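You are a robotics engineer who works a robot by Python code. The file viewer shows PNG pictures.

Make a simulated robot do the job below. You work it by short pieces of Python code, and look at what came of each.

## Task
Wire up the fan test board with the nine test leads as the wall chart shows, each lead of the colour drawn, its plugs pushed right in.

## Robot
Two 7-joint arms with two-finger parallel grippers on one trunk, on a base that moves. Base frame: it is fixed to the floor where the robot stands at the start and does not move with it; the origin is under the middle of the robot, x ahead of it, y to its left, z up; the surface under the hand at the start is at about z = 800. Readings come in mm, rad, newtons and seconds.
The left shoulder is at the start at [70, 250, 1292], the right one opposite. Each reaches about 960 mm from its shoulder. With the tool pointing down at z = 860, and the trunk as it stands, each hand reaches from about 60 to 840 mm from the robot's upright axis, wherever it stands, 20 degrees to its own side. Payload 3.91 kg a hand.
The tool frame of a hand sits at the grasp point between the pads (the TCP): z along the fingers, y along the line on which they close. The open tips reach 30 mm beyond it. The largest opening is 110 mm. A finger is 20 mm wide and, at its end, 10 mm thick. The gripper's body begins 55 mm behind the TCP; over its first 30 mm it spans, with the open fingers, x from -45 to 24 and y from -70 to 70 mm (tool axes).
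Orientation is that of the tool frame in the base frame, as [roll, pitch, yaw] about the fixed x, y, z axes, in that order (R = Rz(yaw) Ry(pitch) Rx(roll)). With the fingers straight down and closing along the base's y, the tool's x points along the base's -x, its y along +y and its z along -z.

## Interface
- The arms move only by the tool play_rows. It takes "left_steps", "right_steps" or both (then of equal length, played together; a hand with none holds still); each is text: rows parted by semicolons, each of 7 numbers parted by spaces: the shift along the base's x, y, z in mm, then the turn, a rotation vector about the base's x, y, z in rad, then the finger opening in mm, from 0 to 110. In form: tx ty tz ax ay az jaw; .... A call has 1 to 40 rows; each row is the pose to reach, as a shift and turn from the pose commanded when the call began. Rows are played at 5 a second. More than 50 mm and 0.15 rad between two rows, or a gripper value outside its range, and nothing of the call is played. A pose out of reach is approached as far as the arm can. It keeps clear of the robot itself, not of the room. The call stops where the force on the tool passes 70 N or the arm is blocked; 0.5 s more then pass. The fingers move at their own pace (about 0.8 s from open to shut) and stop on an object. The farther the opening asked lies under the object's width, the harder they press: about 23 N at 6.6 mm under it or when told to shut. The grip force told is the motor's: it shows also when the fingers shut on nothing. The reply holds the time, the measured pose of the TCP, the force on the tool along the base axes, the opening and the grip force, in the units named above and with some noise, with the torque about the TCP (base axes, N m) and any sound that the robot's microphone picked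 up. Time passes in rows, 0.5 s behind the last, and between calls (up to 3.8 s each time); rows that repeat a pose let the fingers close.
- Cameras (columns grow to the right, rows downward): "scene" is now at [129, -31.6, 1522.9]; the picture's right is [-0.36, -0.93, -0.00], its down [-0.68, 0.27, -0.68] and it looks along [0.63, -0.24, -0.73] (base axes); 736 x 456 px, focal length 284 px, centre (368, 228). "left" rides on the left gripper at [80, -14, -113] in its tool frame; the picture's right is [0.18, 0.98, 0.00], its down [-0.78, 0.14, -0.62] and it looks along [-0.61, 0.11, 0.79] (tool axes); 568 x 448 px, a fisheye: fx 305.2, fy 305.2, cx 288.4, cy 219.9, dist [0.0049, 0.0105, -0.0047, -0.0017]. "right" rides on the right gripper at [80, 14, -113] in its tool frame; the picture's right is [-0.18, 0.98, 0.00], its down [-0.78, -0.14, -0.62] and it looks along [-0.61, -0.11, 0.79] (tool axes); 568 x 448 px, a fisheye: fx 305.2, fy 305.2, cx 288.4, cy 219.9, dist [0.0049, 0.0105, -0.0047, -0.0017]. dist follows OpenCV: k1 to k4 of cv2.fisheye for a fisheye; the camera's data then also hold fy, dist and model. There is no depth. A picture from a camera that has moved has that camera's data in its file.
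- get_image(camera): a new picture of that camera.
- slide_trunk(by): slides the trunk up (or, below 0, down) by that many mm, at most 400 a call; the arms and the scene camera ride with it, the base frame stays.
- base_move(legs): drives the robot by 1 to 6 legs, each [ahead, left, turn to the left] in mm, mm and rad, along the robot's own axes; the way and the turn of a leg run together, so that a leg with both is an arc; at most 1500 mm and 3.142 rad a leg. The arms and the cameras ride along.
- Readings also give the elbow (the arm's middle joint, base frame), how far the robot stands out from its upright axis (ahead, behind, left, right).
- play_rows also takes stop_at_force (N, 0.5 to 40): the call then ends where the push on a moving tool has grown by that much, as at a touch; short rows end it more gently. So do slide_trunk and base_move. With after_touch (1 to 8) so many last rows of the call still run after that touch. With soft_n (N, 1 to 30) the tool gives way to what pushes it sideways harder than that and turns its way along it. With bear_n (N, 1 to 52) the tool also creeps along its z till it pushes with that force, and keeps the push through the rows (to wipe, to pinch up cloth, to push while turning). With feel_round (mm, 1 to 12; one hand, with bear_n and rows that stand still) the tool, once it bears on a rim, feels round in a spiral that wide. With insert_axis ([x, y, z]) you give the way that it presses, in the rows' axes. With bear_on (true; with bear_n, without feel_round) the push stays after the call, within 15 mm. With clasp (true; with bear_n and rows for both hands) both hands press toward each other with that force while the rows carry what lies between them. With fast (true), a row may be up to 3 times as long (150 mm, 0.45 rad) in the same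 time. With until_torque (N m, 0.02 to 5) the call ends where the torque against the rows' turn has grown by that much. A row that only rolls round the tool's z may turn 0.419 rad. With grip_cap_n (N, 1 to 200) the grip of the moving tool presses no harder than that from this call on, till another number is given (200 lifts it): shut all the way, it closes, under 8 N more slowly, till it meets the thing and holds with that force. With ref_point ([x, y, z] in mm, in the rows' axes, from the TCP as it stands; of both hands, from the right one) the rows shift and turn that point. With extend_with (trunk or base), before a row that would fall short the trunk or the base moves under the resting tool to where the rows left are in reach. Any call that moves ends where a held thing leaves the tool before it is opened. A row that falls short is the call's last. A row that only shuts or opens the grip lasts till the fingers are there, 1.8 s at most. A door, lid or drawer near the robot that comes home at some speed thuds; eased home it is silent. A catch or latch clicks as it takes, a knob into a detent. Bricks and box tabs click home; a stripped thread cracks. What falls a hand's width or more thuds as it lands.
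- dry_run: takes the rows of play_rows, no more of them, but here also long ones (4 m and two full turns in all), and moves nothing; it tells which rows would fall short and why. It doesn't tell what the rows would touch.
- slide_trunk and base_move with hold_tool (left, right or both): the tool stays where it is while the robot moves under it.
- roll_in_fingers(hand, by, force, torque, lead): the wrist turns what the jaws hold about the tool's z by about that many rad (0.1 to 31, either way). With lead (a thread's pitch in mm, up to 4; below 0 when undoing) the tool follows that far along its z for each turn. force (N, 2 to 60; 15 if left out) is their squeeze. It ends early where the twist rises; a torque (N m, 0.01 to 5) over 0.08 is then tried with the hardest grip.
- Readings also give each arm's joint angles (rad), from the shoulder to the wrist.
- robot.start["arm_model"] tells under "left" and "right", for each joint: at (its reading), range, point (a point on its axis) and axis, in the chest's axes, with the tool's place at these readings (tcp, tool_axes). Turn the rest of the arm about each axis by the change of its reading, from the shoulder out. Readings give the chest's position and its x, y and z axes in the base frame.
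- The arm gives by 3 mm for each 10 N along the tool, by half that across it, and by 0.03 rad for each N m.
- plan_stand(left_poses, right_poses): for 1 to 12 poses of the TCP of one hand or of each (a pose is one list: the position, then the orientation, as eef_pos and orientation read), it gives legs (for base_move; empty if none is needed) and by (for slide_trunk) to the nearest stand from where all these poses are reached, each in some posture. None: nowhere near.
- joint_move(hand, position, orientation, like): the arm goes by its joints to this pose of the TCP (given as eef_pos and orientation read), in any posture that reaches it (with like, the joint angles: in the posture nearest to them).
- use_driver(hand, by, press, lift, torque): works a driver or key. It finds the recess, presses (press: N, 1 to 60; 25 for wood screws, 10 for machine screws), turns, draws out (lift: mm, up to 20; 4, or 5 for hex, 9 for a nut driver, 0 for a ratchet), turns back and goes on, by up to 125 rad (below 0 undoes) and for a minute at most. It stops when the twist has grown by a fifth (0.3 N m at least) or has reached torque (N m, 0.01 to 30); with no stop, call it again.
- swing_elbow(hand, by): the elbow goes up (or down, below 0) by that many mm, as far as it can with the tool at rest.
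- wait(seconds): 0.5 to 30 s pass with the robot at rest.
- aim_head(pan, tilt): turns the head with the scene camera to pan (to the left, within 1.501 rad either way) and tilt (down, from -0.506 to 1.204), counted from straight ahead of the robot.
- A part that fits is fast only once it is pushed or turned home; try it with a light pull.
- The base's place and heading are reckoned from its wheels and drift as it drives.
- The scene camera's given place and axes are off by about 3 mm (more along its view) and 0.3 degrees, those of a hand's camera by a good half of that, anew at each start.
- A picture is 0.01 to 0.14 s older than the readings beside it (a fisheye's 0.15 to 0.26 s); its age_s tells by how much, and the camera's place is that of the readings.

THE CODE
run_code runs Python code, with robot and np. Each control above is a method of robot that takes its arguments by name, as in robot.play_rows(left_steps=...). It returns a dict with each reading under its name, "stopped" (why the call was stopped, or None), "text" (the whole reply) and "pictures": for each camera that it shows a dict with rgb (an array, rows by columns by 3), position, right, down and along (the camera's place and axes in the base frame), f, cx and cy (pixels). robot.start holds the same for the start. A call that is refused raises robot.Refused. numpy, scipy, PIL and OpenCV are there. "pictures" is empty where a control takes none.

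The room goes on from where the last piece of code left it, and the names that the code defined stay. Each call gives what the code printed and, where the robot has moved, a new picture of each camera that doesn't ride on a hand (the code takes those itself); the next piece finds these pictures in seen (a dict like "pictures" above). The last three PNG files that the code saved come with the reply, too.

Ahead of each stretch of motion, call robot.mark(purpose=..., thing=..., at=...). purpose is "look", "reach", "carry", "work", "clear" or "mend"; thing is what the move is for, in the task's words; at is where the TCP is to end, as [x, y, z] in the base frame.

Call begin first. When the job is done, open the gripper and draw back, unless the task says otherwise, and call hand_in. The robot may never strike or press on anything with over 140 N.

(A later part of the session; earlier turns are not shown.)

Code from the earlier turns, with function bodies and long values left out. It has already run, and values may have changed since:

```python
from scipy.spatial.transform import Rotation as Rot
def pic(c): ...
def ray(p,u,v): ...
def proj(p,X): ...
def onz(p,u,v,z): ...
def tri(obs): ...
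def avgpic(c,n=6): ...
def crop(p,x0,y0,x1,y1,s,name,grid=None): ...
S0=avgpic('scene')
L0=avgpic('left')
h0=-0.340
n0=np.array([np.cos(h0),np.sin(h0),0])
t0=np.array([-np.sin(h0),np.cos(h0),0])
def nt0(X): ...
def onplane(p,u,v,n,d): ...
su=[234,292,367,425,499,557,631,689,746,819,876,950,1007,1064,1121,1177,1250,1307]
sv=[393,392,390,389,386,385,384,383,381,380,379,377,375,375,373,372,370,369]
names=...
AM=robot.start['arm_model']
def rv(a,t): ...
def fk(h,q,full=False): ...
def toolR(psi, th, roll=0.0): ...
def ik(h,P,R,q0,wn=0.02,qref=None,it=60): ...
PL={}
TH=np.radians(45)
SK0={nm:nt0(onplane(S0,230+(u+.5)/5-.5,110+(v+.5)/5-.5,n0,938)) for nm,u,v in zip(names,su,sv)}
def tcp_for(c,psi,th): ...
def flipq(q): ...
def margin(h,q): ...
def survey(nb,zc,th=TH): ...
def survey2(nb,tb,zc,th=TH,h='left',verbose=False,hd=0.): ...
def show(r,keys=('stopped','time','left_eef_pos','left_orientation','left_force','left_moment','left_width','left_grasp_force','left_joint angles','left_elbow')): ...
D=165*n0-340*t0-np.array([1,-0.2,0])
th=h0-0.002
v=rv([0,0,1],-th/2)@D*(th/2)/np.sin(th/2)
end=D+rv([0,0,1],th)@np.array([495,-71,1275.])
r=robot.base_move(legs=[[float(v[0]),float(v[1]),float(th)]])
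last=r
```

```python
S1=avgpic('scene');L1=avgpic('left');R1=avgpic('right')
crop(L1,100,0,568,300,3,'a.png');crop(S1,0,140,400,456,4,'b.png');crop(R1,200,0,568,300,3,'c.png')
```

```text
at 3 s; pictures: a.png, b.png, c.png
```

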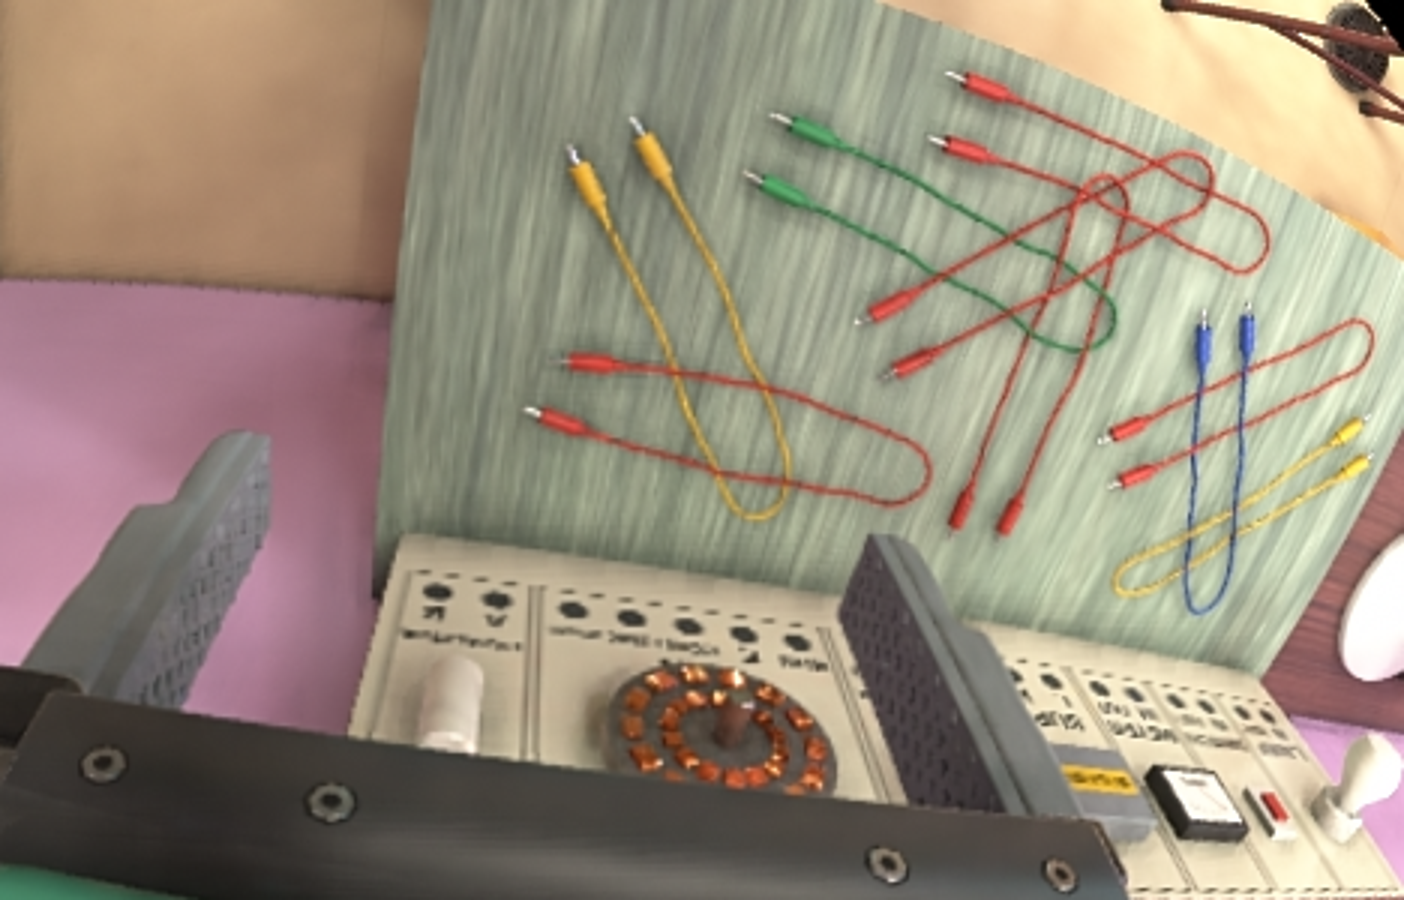

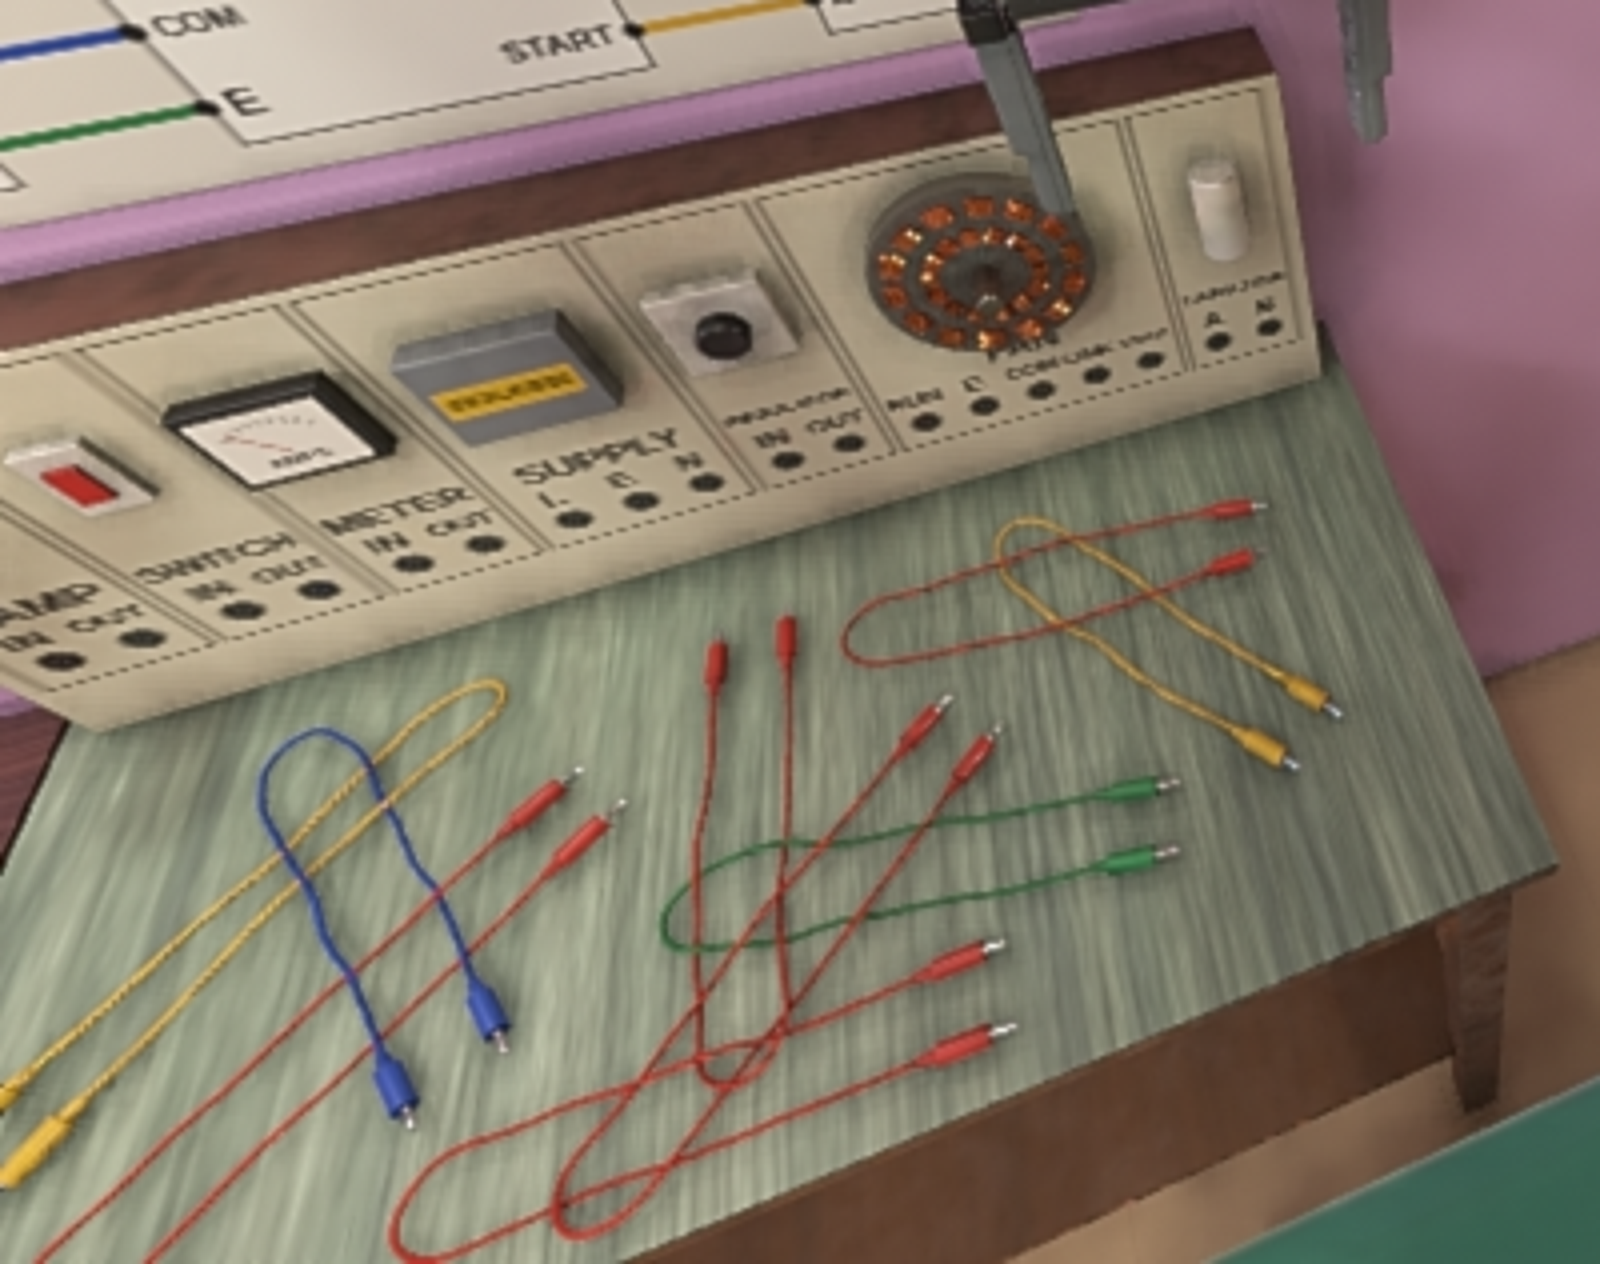

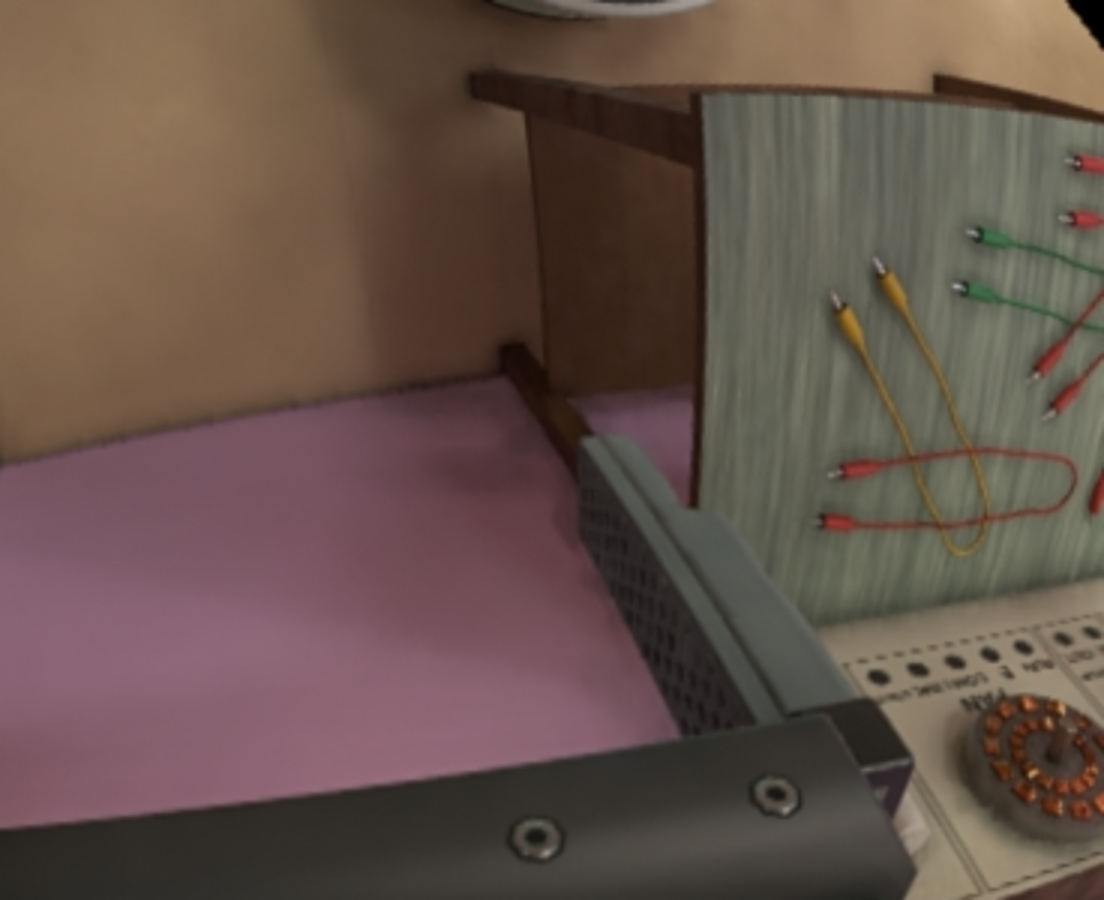

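```python
def cp(p,x0,y0,s):
    return lambda u,v:(p,x0+(u+.5)/s-.5,y0+(v+.5)/s-.5)
l1=cp(L1,100,0,3);s1=cp(S1,0,140,4);r1=cp(R1,200,0,3);s0=cp(S0,230,110,5)
for nm,obs in dict(B=[l1(437,592),s1(1268,327),r1(878,677)],A=[l1(497,599),s1(1217,341),r1(917,669)],START=[l1(571,609),s1(1149,359),r1(955,662)],RUN=[l1(797,642),s1(926,421)],N=[l1(1015,676),s1(706,482)],
   MET_IN=[l1(1134,694),s1(413,563)],LAMP_IN=[l1(1268,716),s1(60,660)],LAMP_OUT=[l1(1242,712),s1(143,637)],
   bulb=[l1(1374,765),s0(197,270)],holder=[l1(1338,815),s0(212,222)],shaft=[l1(742,710),s1(988,302)],FR=[s1(1557,864),r1(703,93)],
   tipY=[l1(633,121),s1(1297,769),r1(877,260)],tipG=[l1(772,116),s1(1180,851),r1(968,232)]).items():
    X,e=tri(obs);print(nm,nt0(X),e)
crop(L1,260,30,440,190,8,'a.png');crop(L1,380,20,568,220,7,'b.png');crop(L0,80,20,300,240,6,'c.png')
```

```text
B [ 844.859 -442.26   974.936] [15.5, 6.8, 8.9]
A [ 845.429 -408.495  973.62 ] [15.8, 7.2, 8.9]
START [ 854.325 -364.72   963.501] [15.4, 7.9, 8.0]
RUN [ 931.659 -194.702  873.28 ] [3.9, 3.9]
N [874.54  -72.124 941.913] [7.2, 7.2]
MET_IN [937.533 137.998 862.421] [4.2, 4.2]
LAMP_IN [936.636 330.378 861.637] [4.2, 4.2]
LAMP_OUT [936.041 286.41  863.141] [3.9, 3.9]
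bulb [ 863.756  289.995 1017.937] [7.3, 7.3]
holder [ 919.875  293.014 1017.326] [5.6, 5.6]
shaft [ 888.125 -273.614 1009.436] [1.3, 1.3]
FR [ 497.8   -509.188  802.25 ] [0.6, 0.6]
tipY [ 611.252 -378.493  809.871] [3.7, 1.8, 2.0]
tipG [ 588.202 -297.924  812.45 ] [3.8, 2.3, 2.3]
at 3 s; pictures: a.png, b.png, c.png
```

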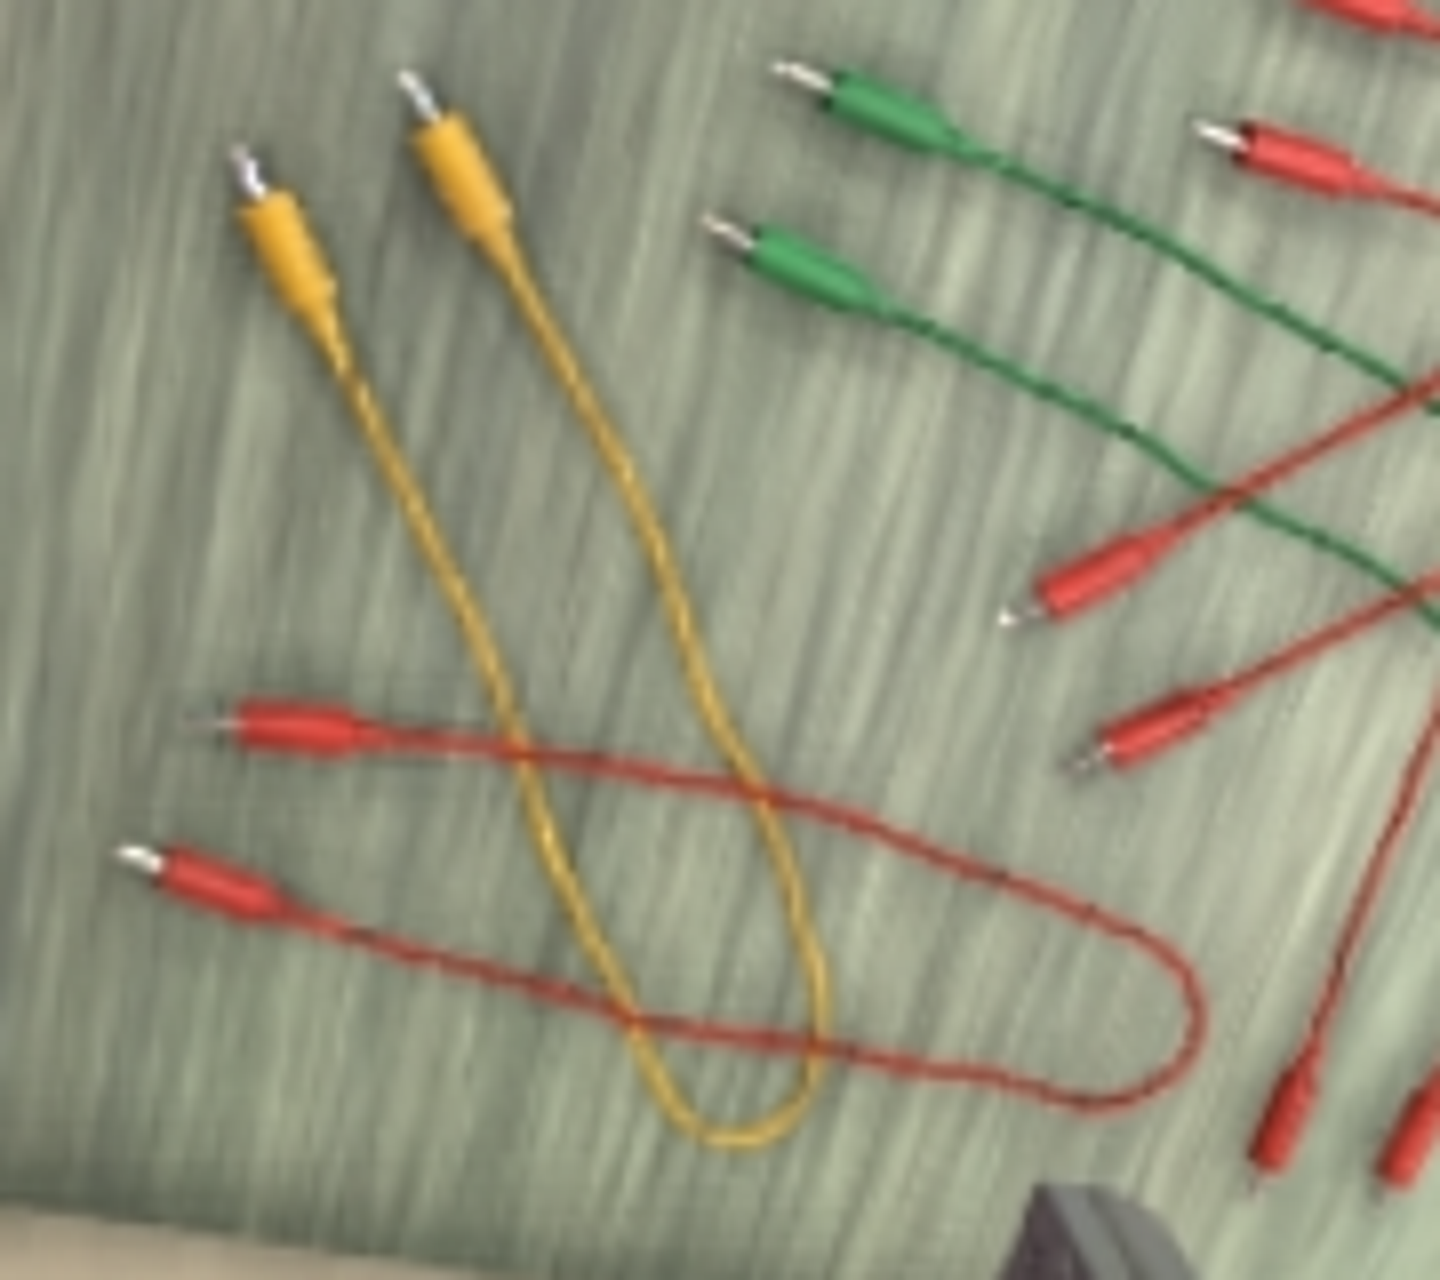

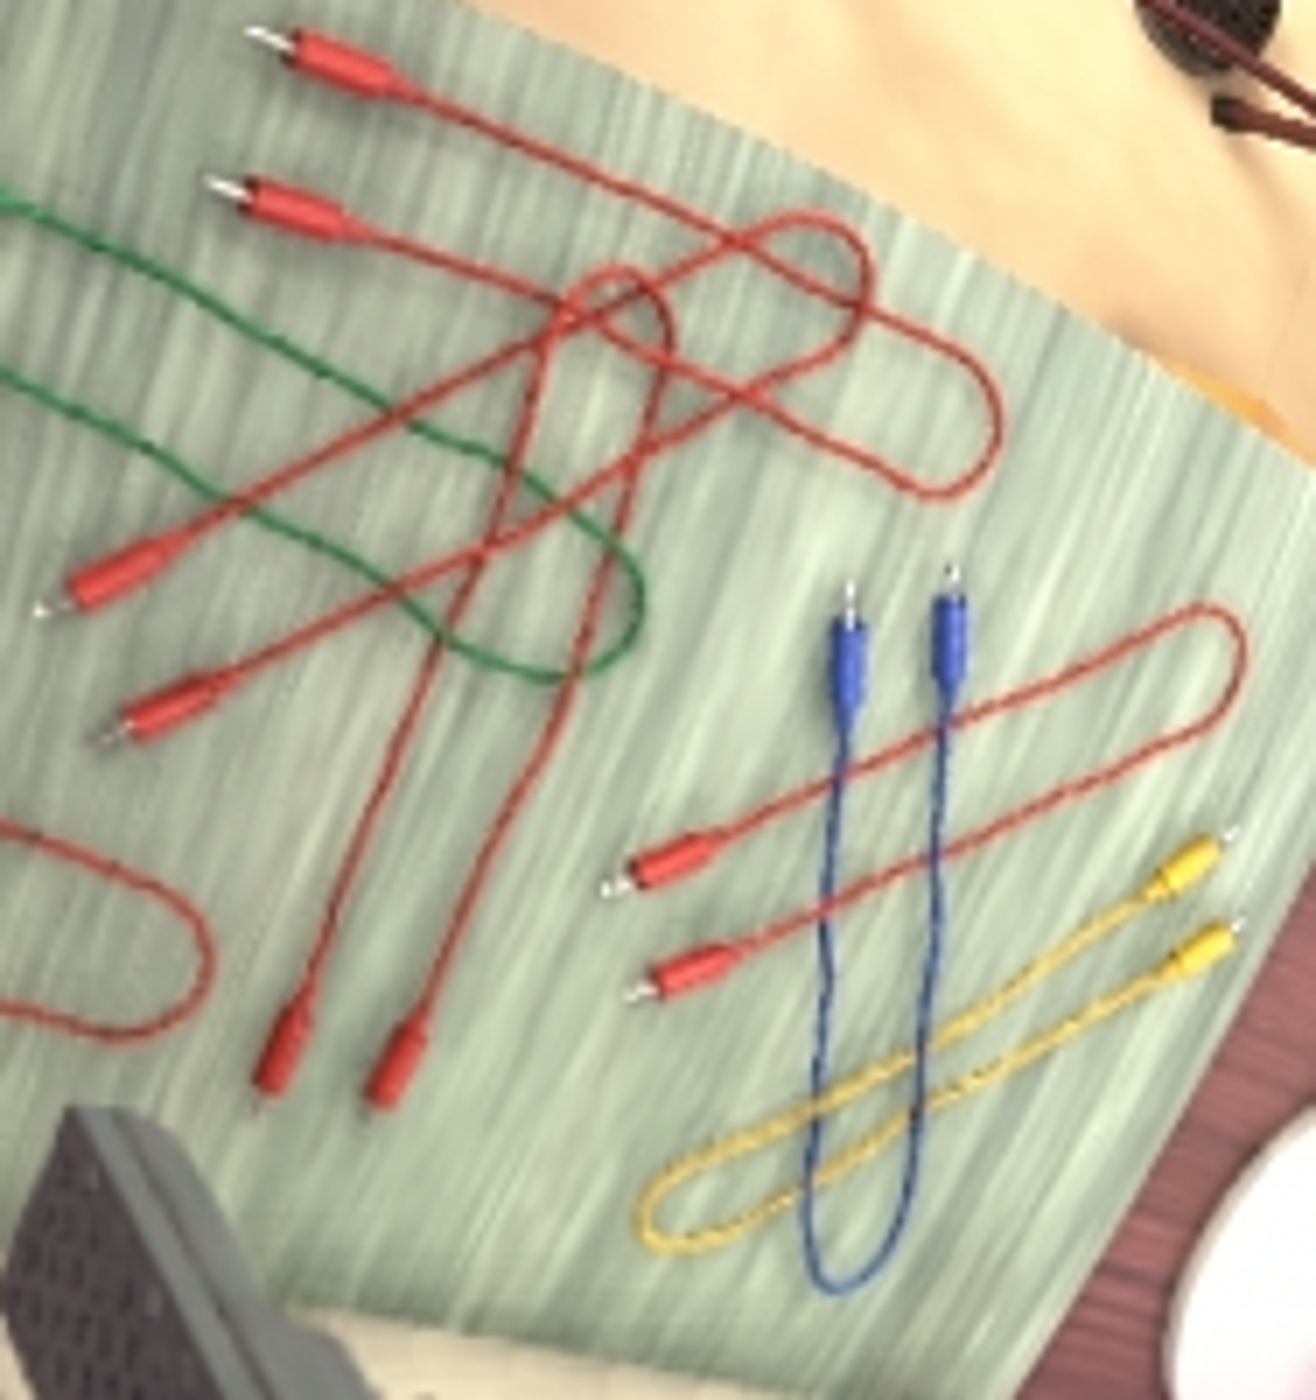

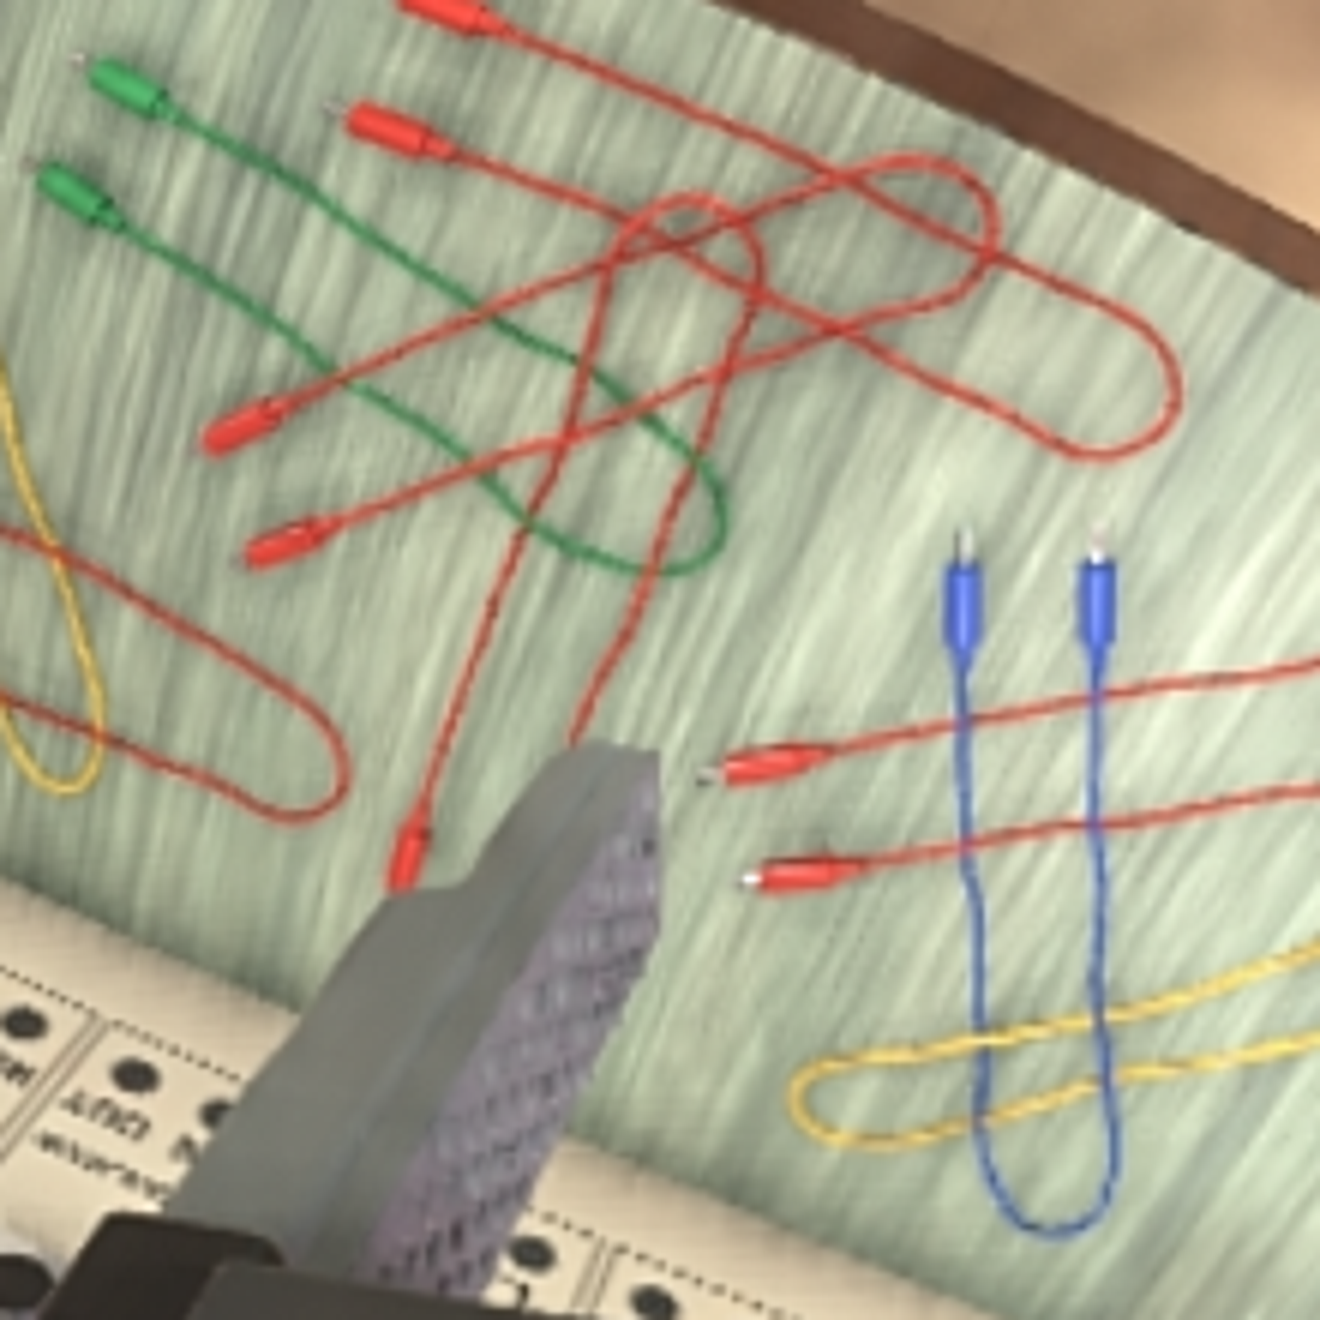

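```python
def B(X): return X[0]*n0+X[1]*t0+np.array([0,0,X[2]])   # table -> base
RT=np.stack([n0,t0,[0,0,1.]],1)
def chest(r): return np.array(r['chest position']),np.array(r['chest axes']).T
print(np.array(last['chest axes']))
Cp,Ca=chest(last)
for CC in (Ca,Ca.T):
    T,A=fk('left',last['left_joint angles']);print(Cp+CC@T,last['left_eef_pos'])
```

```text
[[ 0.941 -0.337 -0.003]
 [ 0.337  0.941  0.002]
 [ 0.002 -0.003  1.   ]]
[ 480.175 -605.949 1278.712] [483.1, -609.8, 1275.2]
[ 524.554 -276.872 1281.664] [483.1, -609.8, 1275.2]
at 3 s; pictures: none, as the robot has not moved
```

```python
def fkT(q,r=None):
    Cp,Ca=chest(r or last);T,A,pts,ax=fk('left',q,True)
    return RT.T@(Cp+Ca@T),RT.T@Ca@A,(Cp+pts@Ca.T)@RT
def ikT(P,R,q0,**k):
    Cp,Ca=chest(last)
    return ik('left',Ca.T@(RT@P-Cp),Ca.T@RT@R,q0,**k)
def handpts(w=110):
    pts=[]
    for x in(-10,10):
        for s in(-1,1): pts+= [[x,s*(w/2+10),30],[x,s*(w/2+20),-30]]
    for x in(-45,24):
        for y in(-70,0,70):
            for z in(-55,-100): pts.append([x,y,z])
    for x in(65,110):
        for y in(-35,5):
            for z in(-100,-145): pts.append([x,y,z])
    return np.array(pts,float)
c,psi=PL['R2a']
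Pg,Rg=tcp_for(c,psi,TH);Ppre=Pg-Rg[:,2]*130
q1,e,er,pts=ikT(Ppre,Rg,[0.926,0.546,-1.267,1.58,0.329,-1.116,1.15],it=100)
print(Ppre,q1,e,er)
q0=np.array(last['left_joint angles'])
for a in np.linspace(0,1,11):
    q=q0*(1-a)+q1*a;T,A,pts=fkT(q);H=T+handpts()@A.T
    print(round(a,1),T.round(),'maxn',H[:,0].max().round(),'minz',H[:,2].min().round(),'tmin',H[:,1].min().round(),'z',A[:,2],'elbow',pts[3].round(),'wrist',pts[5].round())
print(nt0(np.array(last['right_eef_pos'])))
```

```text
[720.339 -24.386 921.551] [ 0.608  1.11  -1.127  2.063  0.281 -0.949  1.184] 0.00038131385540841824 3.5317066796777936e-07
0.0 [ 655. -411. 1279.] maxn 700.0 minz 1249.0 tmin -486.0 z [ 0.    -0.001 -1.   ] elbow [ 606.  -45. 1436.] wrist [ 655. -411. 1469.]
0.1 [ 639. -431. 1255.] maxn 728.0 minz 1209.0 tmin -502.0 z [-0.227 -0.323 -0.919] elbow [ 615.   -8. 1385.] wrist [ 683. -370. 1430.]
0.2 [ 635. -444. 1252.] maxn 748.0 minz 1211.0 tmin -509.0 z [-0.359 -0.613 -0.704] elbow [ 614.   28. 1334.] wrist [ 703. -328. 1385.]
0.3 [ 649. -444. 1258.] maxn 753.0 minz 1229.0 tmin -496.0 z [-0.351 -0.836 -0.422] elbow [ 604.   64. 1284.] wrist [ 716. -285. 1338.]
0.4 [ 683. -427. 1259.] maxn 795.0 minz 1194.0 tmin -464.0 z [-0.198 -0.968 -0.153] elbow [ 583.   98. 1239.] wrist [ 720. -243. 1289.]
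0.5 [ 728. -391. 1245.] maxn 834.0 minz 1159.0 tmin -422.0 z [ 0.064 -0.998  0.029] elbow [ 555.  130. 1200.] wrist [ 715. -201. 1239.]
0.6 [ 772. -336. 1208.] maxn 838.0 minz 1129.0 tmin -374.0 z [ 0.369 -0.926  0.08 ] elbow [ 519.  161. 1169.] wrist [ 702. -160. 1193.]
0.7 [ 803. -267. 1148.] maxn 855.0 minz 1061.0 tmin -317.0 z [ 0.64  -0.768 -0.009] elbow [ 480.  189. 1146.] wrist [ 682. -121. 1149.]
0.8 [ 808. -189. 1072.] maxn 871.0 minz 984.0 tmin -252.0 z [ 0.81  -0.548 -0.21 ] elbow [ 437.  215. 1134.] wrist [ 654.  -84. 1112.]
0.9 [ 781. -106.  992.] maxn 836.0 minz 937.0 tmin -176.0 z [ 0.835 -0.293 -0.466] elbow [ 394.  238. 1131.] wrist [ 622.  -50. 1080.]
1.0 [720. -24. 922.] maxn 752.0 minz 893.0 tmin -99.0 z [ 0.706 -0.031 -0.707] elbow [ 354.  258. 1139.] wrist [ 586.  -18. 1056.]
[ 529.271 -788.853 1250.   ]
at 3 s; pictures: none, as the robot has not moved
```

```python
def rpy(Rt): return Rot.from_matrix(RT@Rt).as_euler('xyz').tolist()
Ppre=Pg-Rg[:,2]*210
q1,e,er,pts=ikT(Ppre,Rg,q1,it=100)
print(Ppre,q1,e)
mx=0
for a in np.linspace(0,1,21):
    q=q0*(1-a)+q1*a;T,A,pts=fkT(q);H=T+handpts()@A.T;mx=max(mx,H[:,0].max())
print('max n',mx)
assert mx<850
robot.mark(purpose='reach',thing='red lead, first plug',at=B(Ppre).round().tolist())
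r=robot.joint_move(hand='left',position=B(Ppre).tolist(),orientation=rpy(Rg),like=q1.tolist());show(r);last=r
robot.mark(purpose='look',thing='wall chart',at=B(Ppre).round().tolist())
r=robot.aim_head(pan=0.33,tilt=0.36);last=r
S2=avgpic('scene');L2=avgpic('left')
crop(S2,0,0,736,456,2,'a.png');crop(L2,0,0,568,448,2,'b.png')
```

```text
[663.826 -21.869 978.12 ] [ 0.541  1.248 -1.031  2.294  0.319 -1.042  1.215] 0.0010655889113247205
max n 824.1088503197344
stopped: None | time: 7.7 | eef_pos: [618.4, -241.7, 977.9] | orientation: [3.137, 0.785, 2.751] | force: [0.5, 1.2, 0.6] | moment: [-0.01, -0.01, 0.01] | width: 110.2 | grasp_force: 0.1 | joint angles: [0.511, 1.25, -0.998, 2.299, 0.321, -1.044, 1.201] | elbow: [389.7, 162.9, 1173.0]
at 9 s; pictures: scene, a.png, b.png
```

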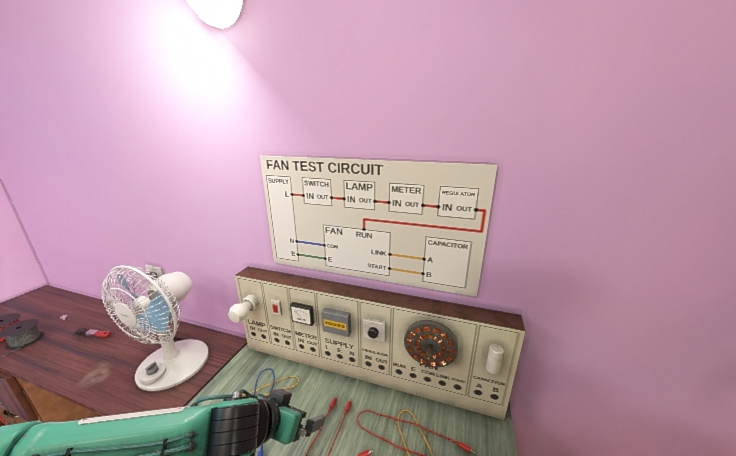

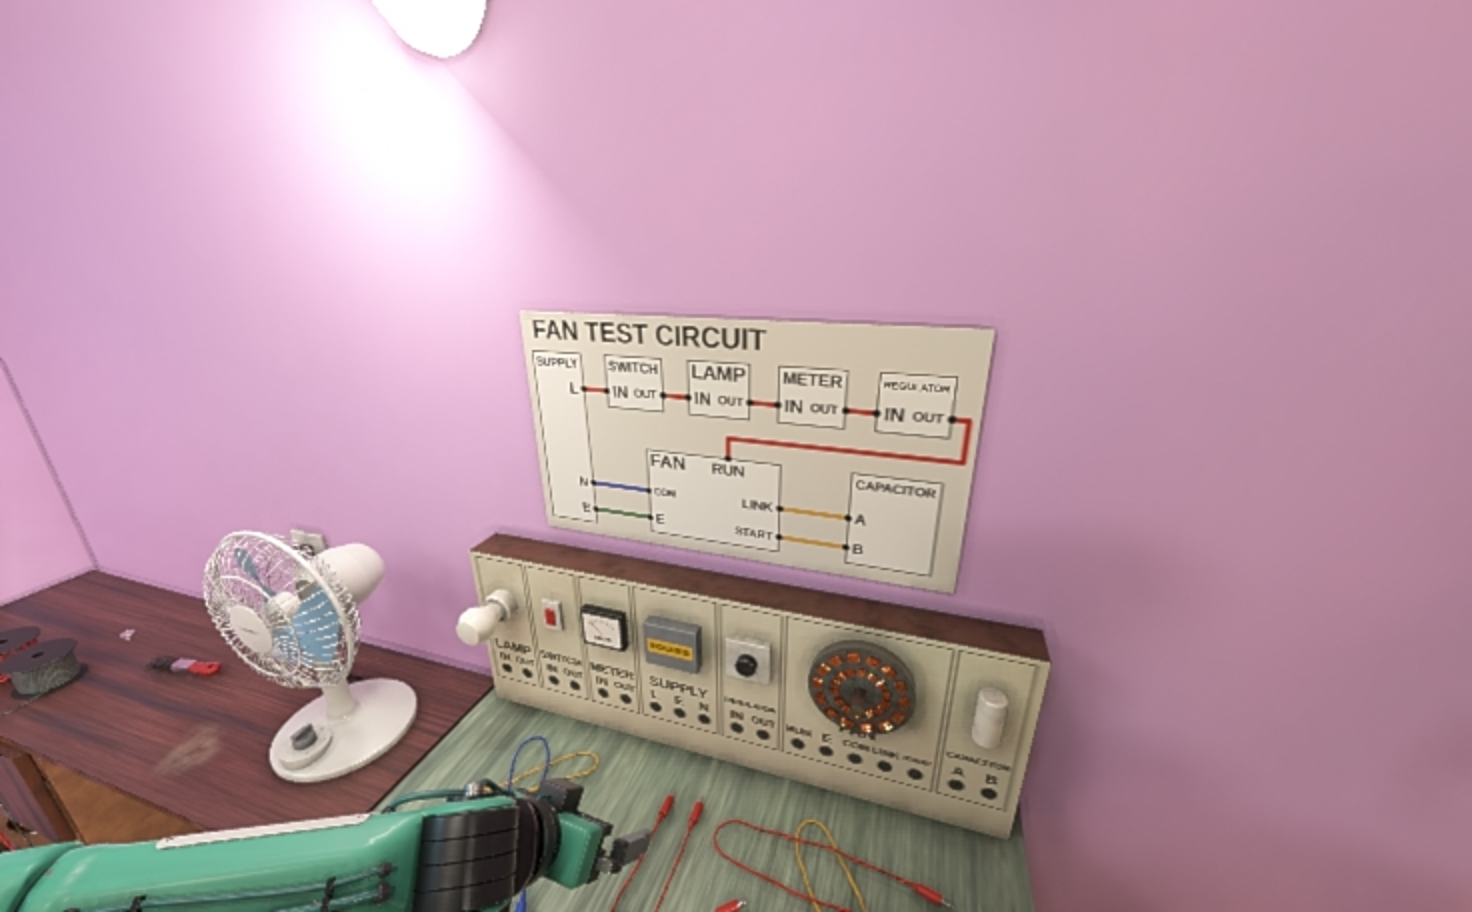

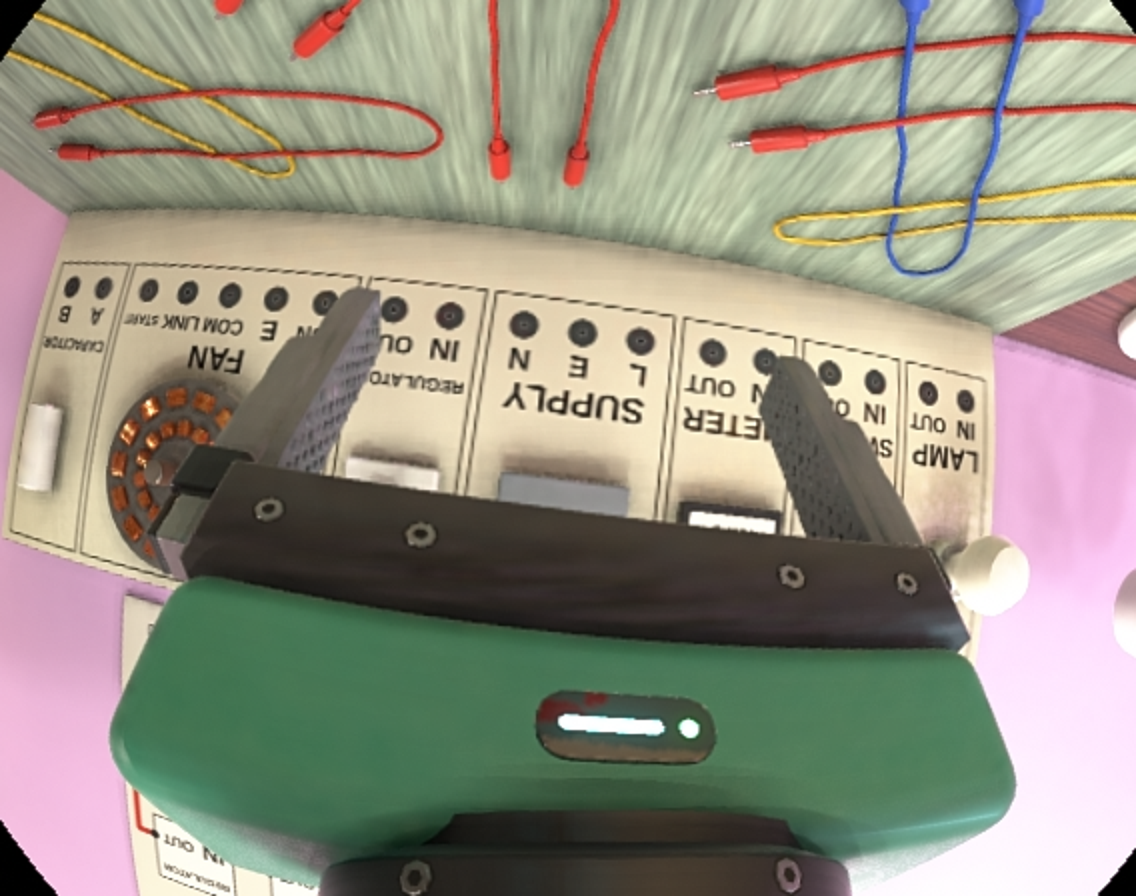

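```python
crop(S2,250,145,510,305,6,'a.png')
robot.mark(purpose='look',thing='test leads and board',at=B(Ppre).round().tolist())
r=robot.aim_head(pan=0.33,tilt=0.85);last=r
S3=avgpic('scene');L2b=avgpic('left')
crop(L2b,20,110,500,230,4,'b.png')
crop(S3,170,60,600,400,4,'c.png')
print(L2['position'],L2b['position'],L2['along'],L2b['along'])
```

```text
[ 487.8 -205.  1001.5] [ 487.8 -205.  1001.5] [ 0.955 -0.269 -0.129] [ 0.955 -0.269 -0.129]
at 11 s; pictures: scene, a.png, b.png, c.png
```

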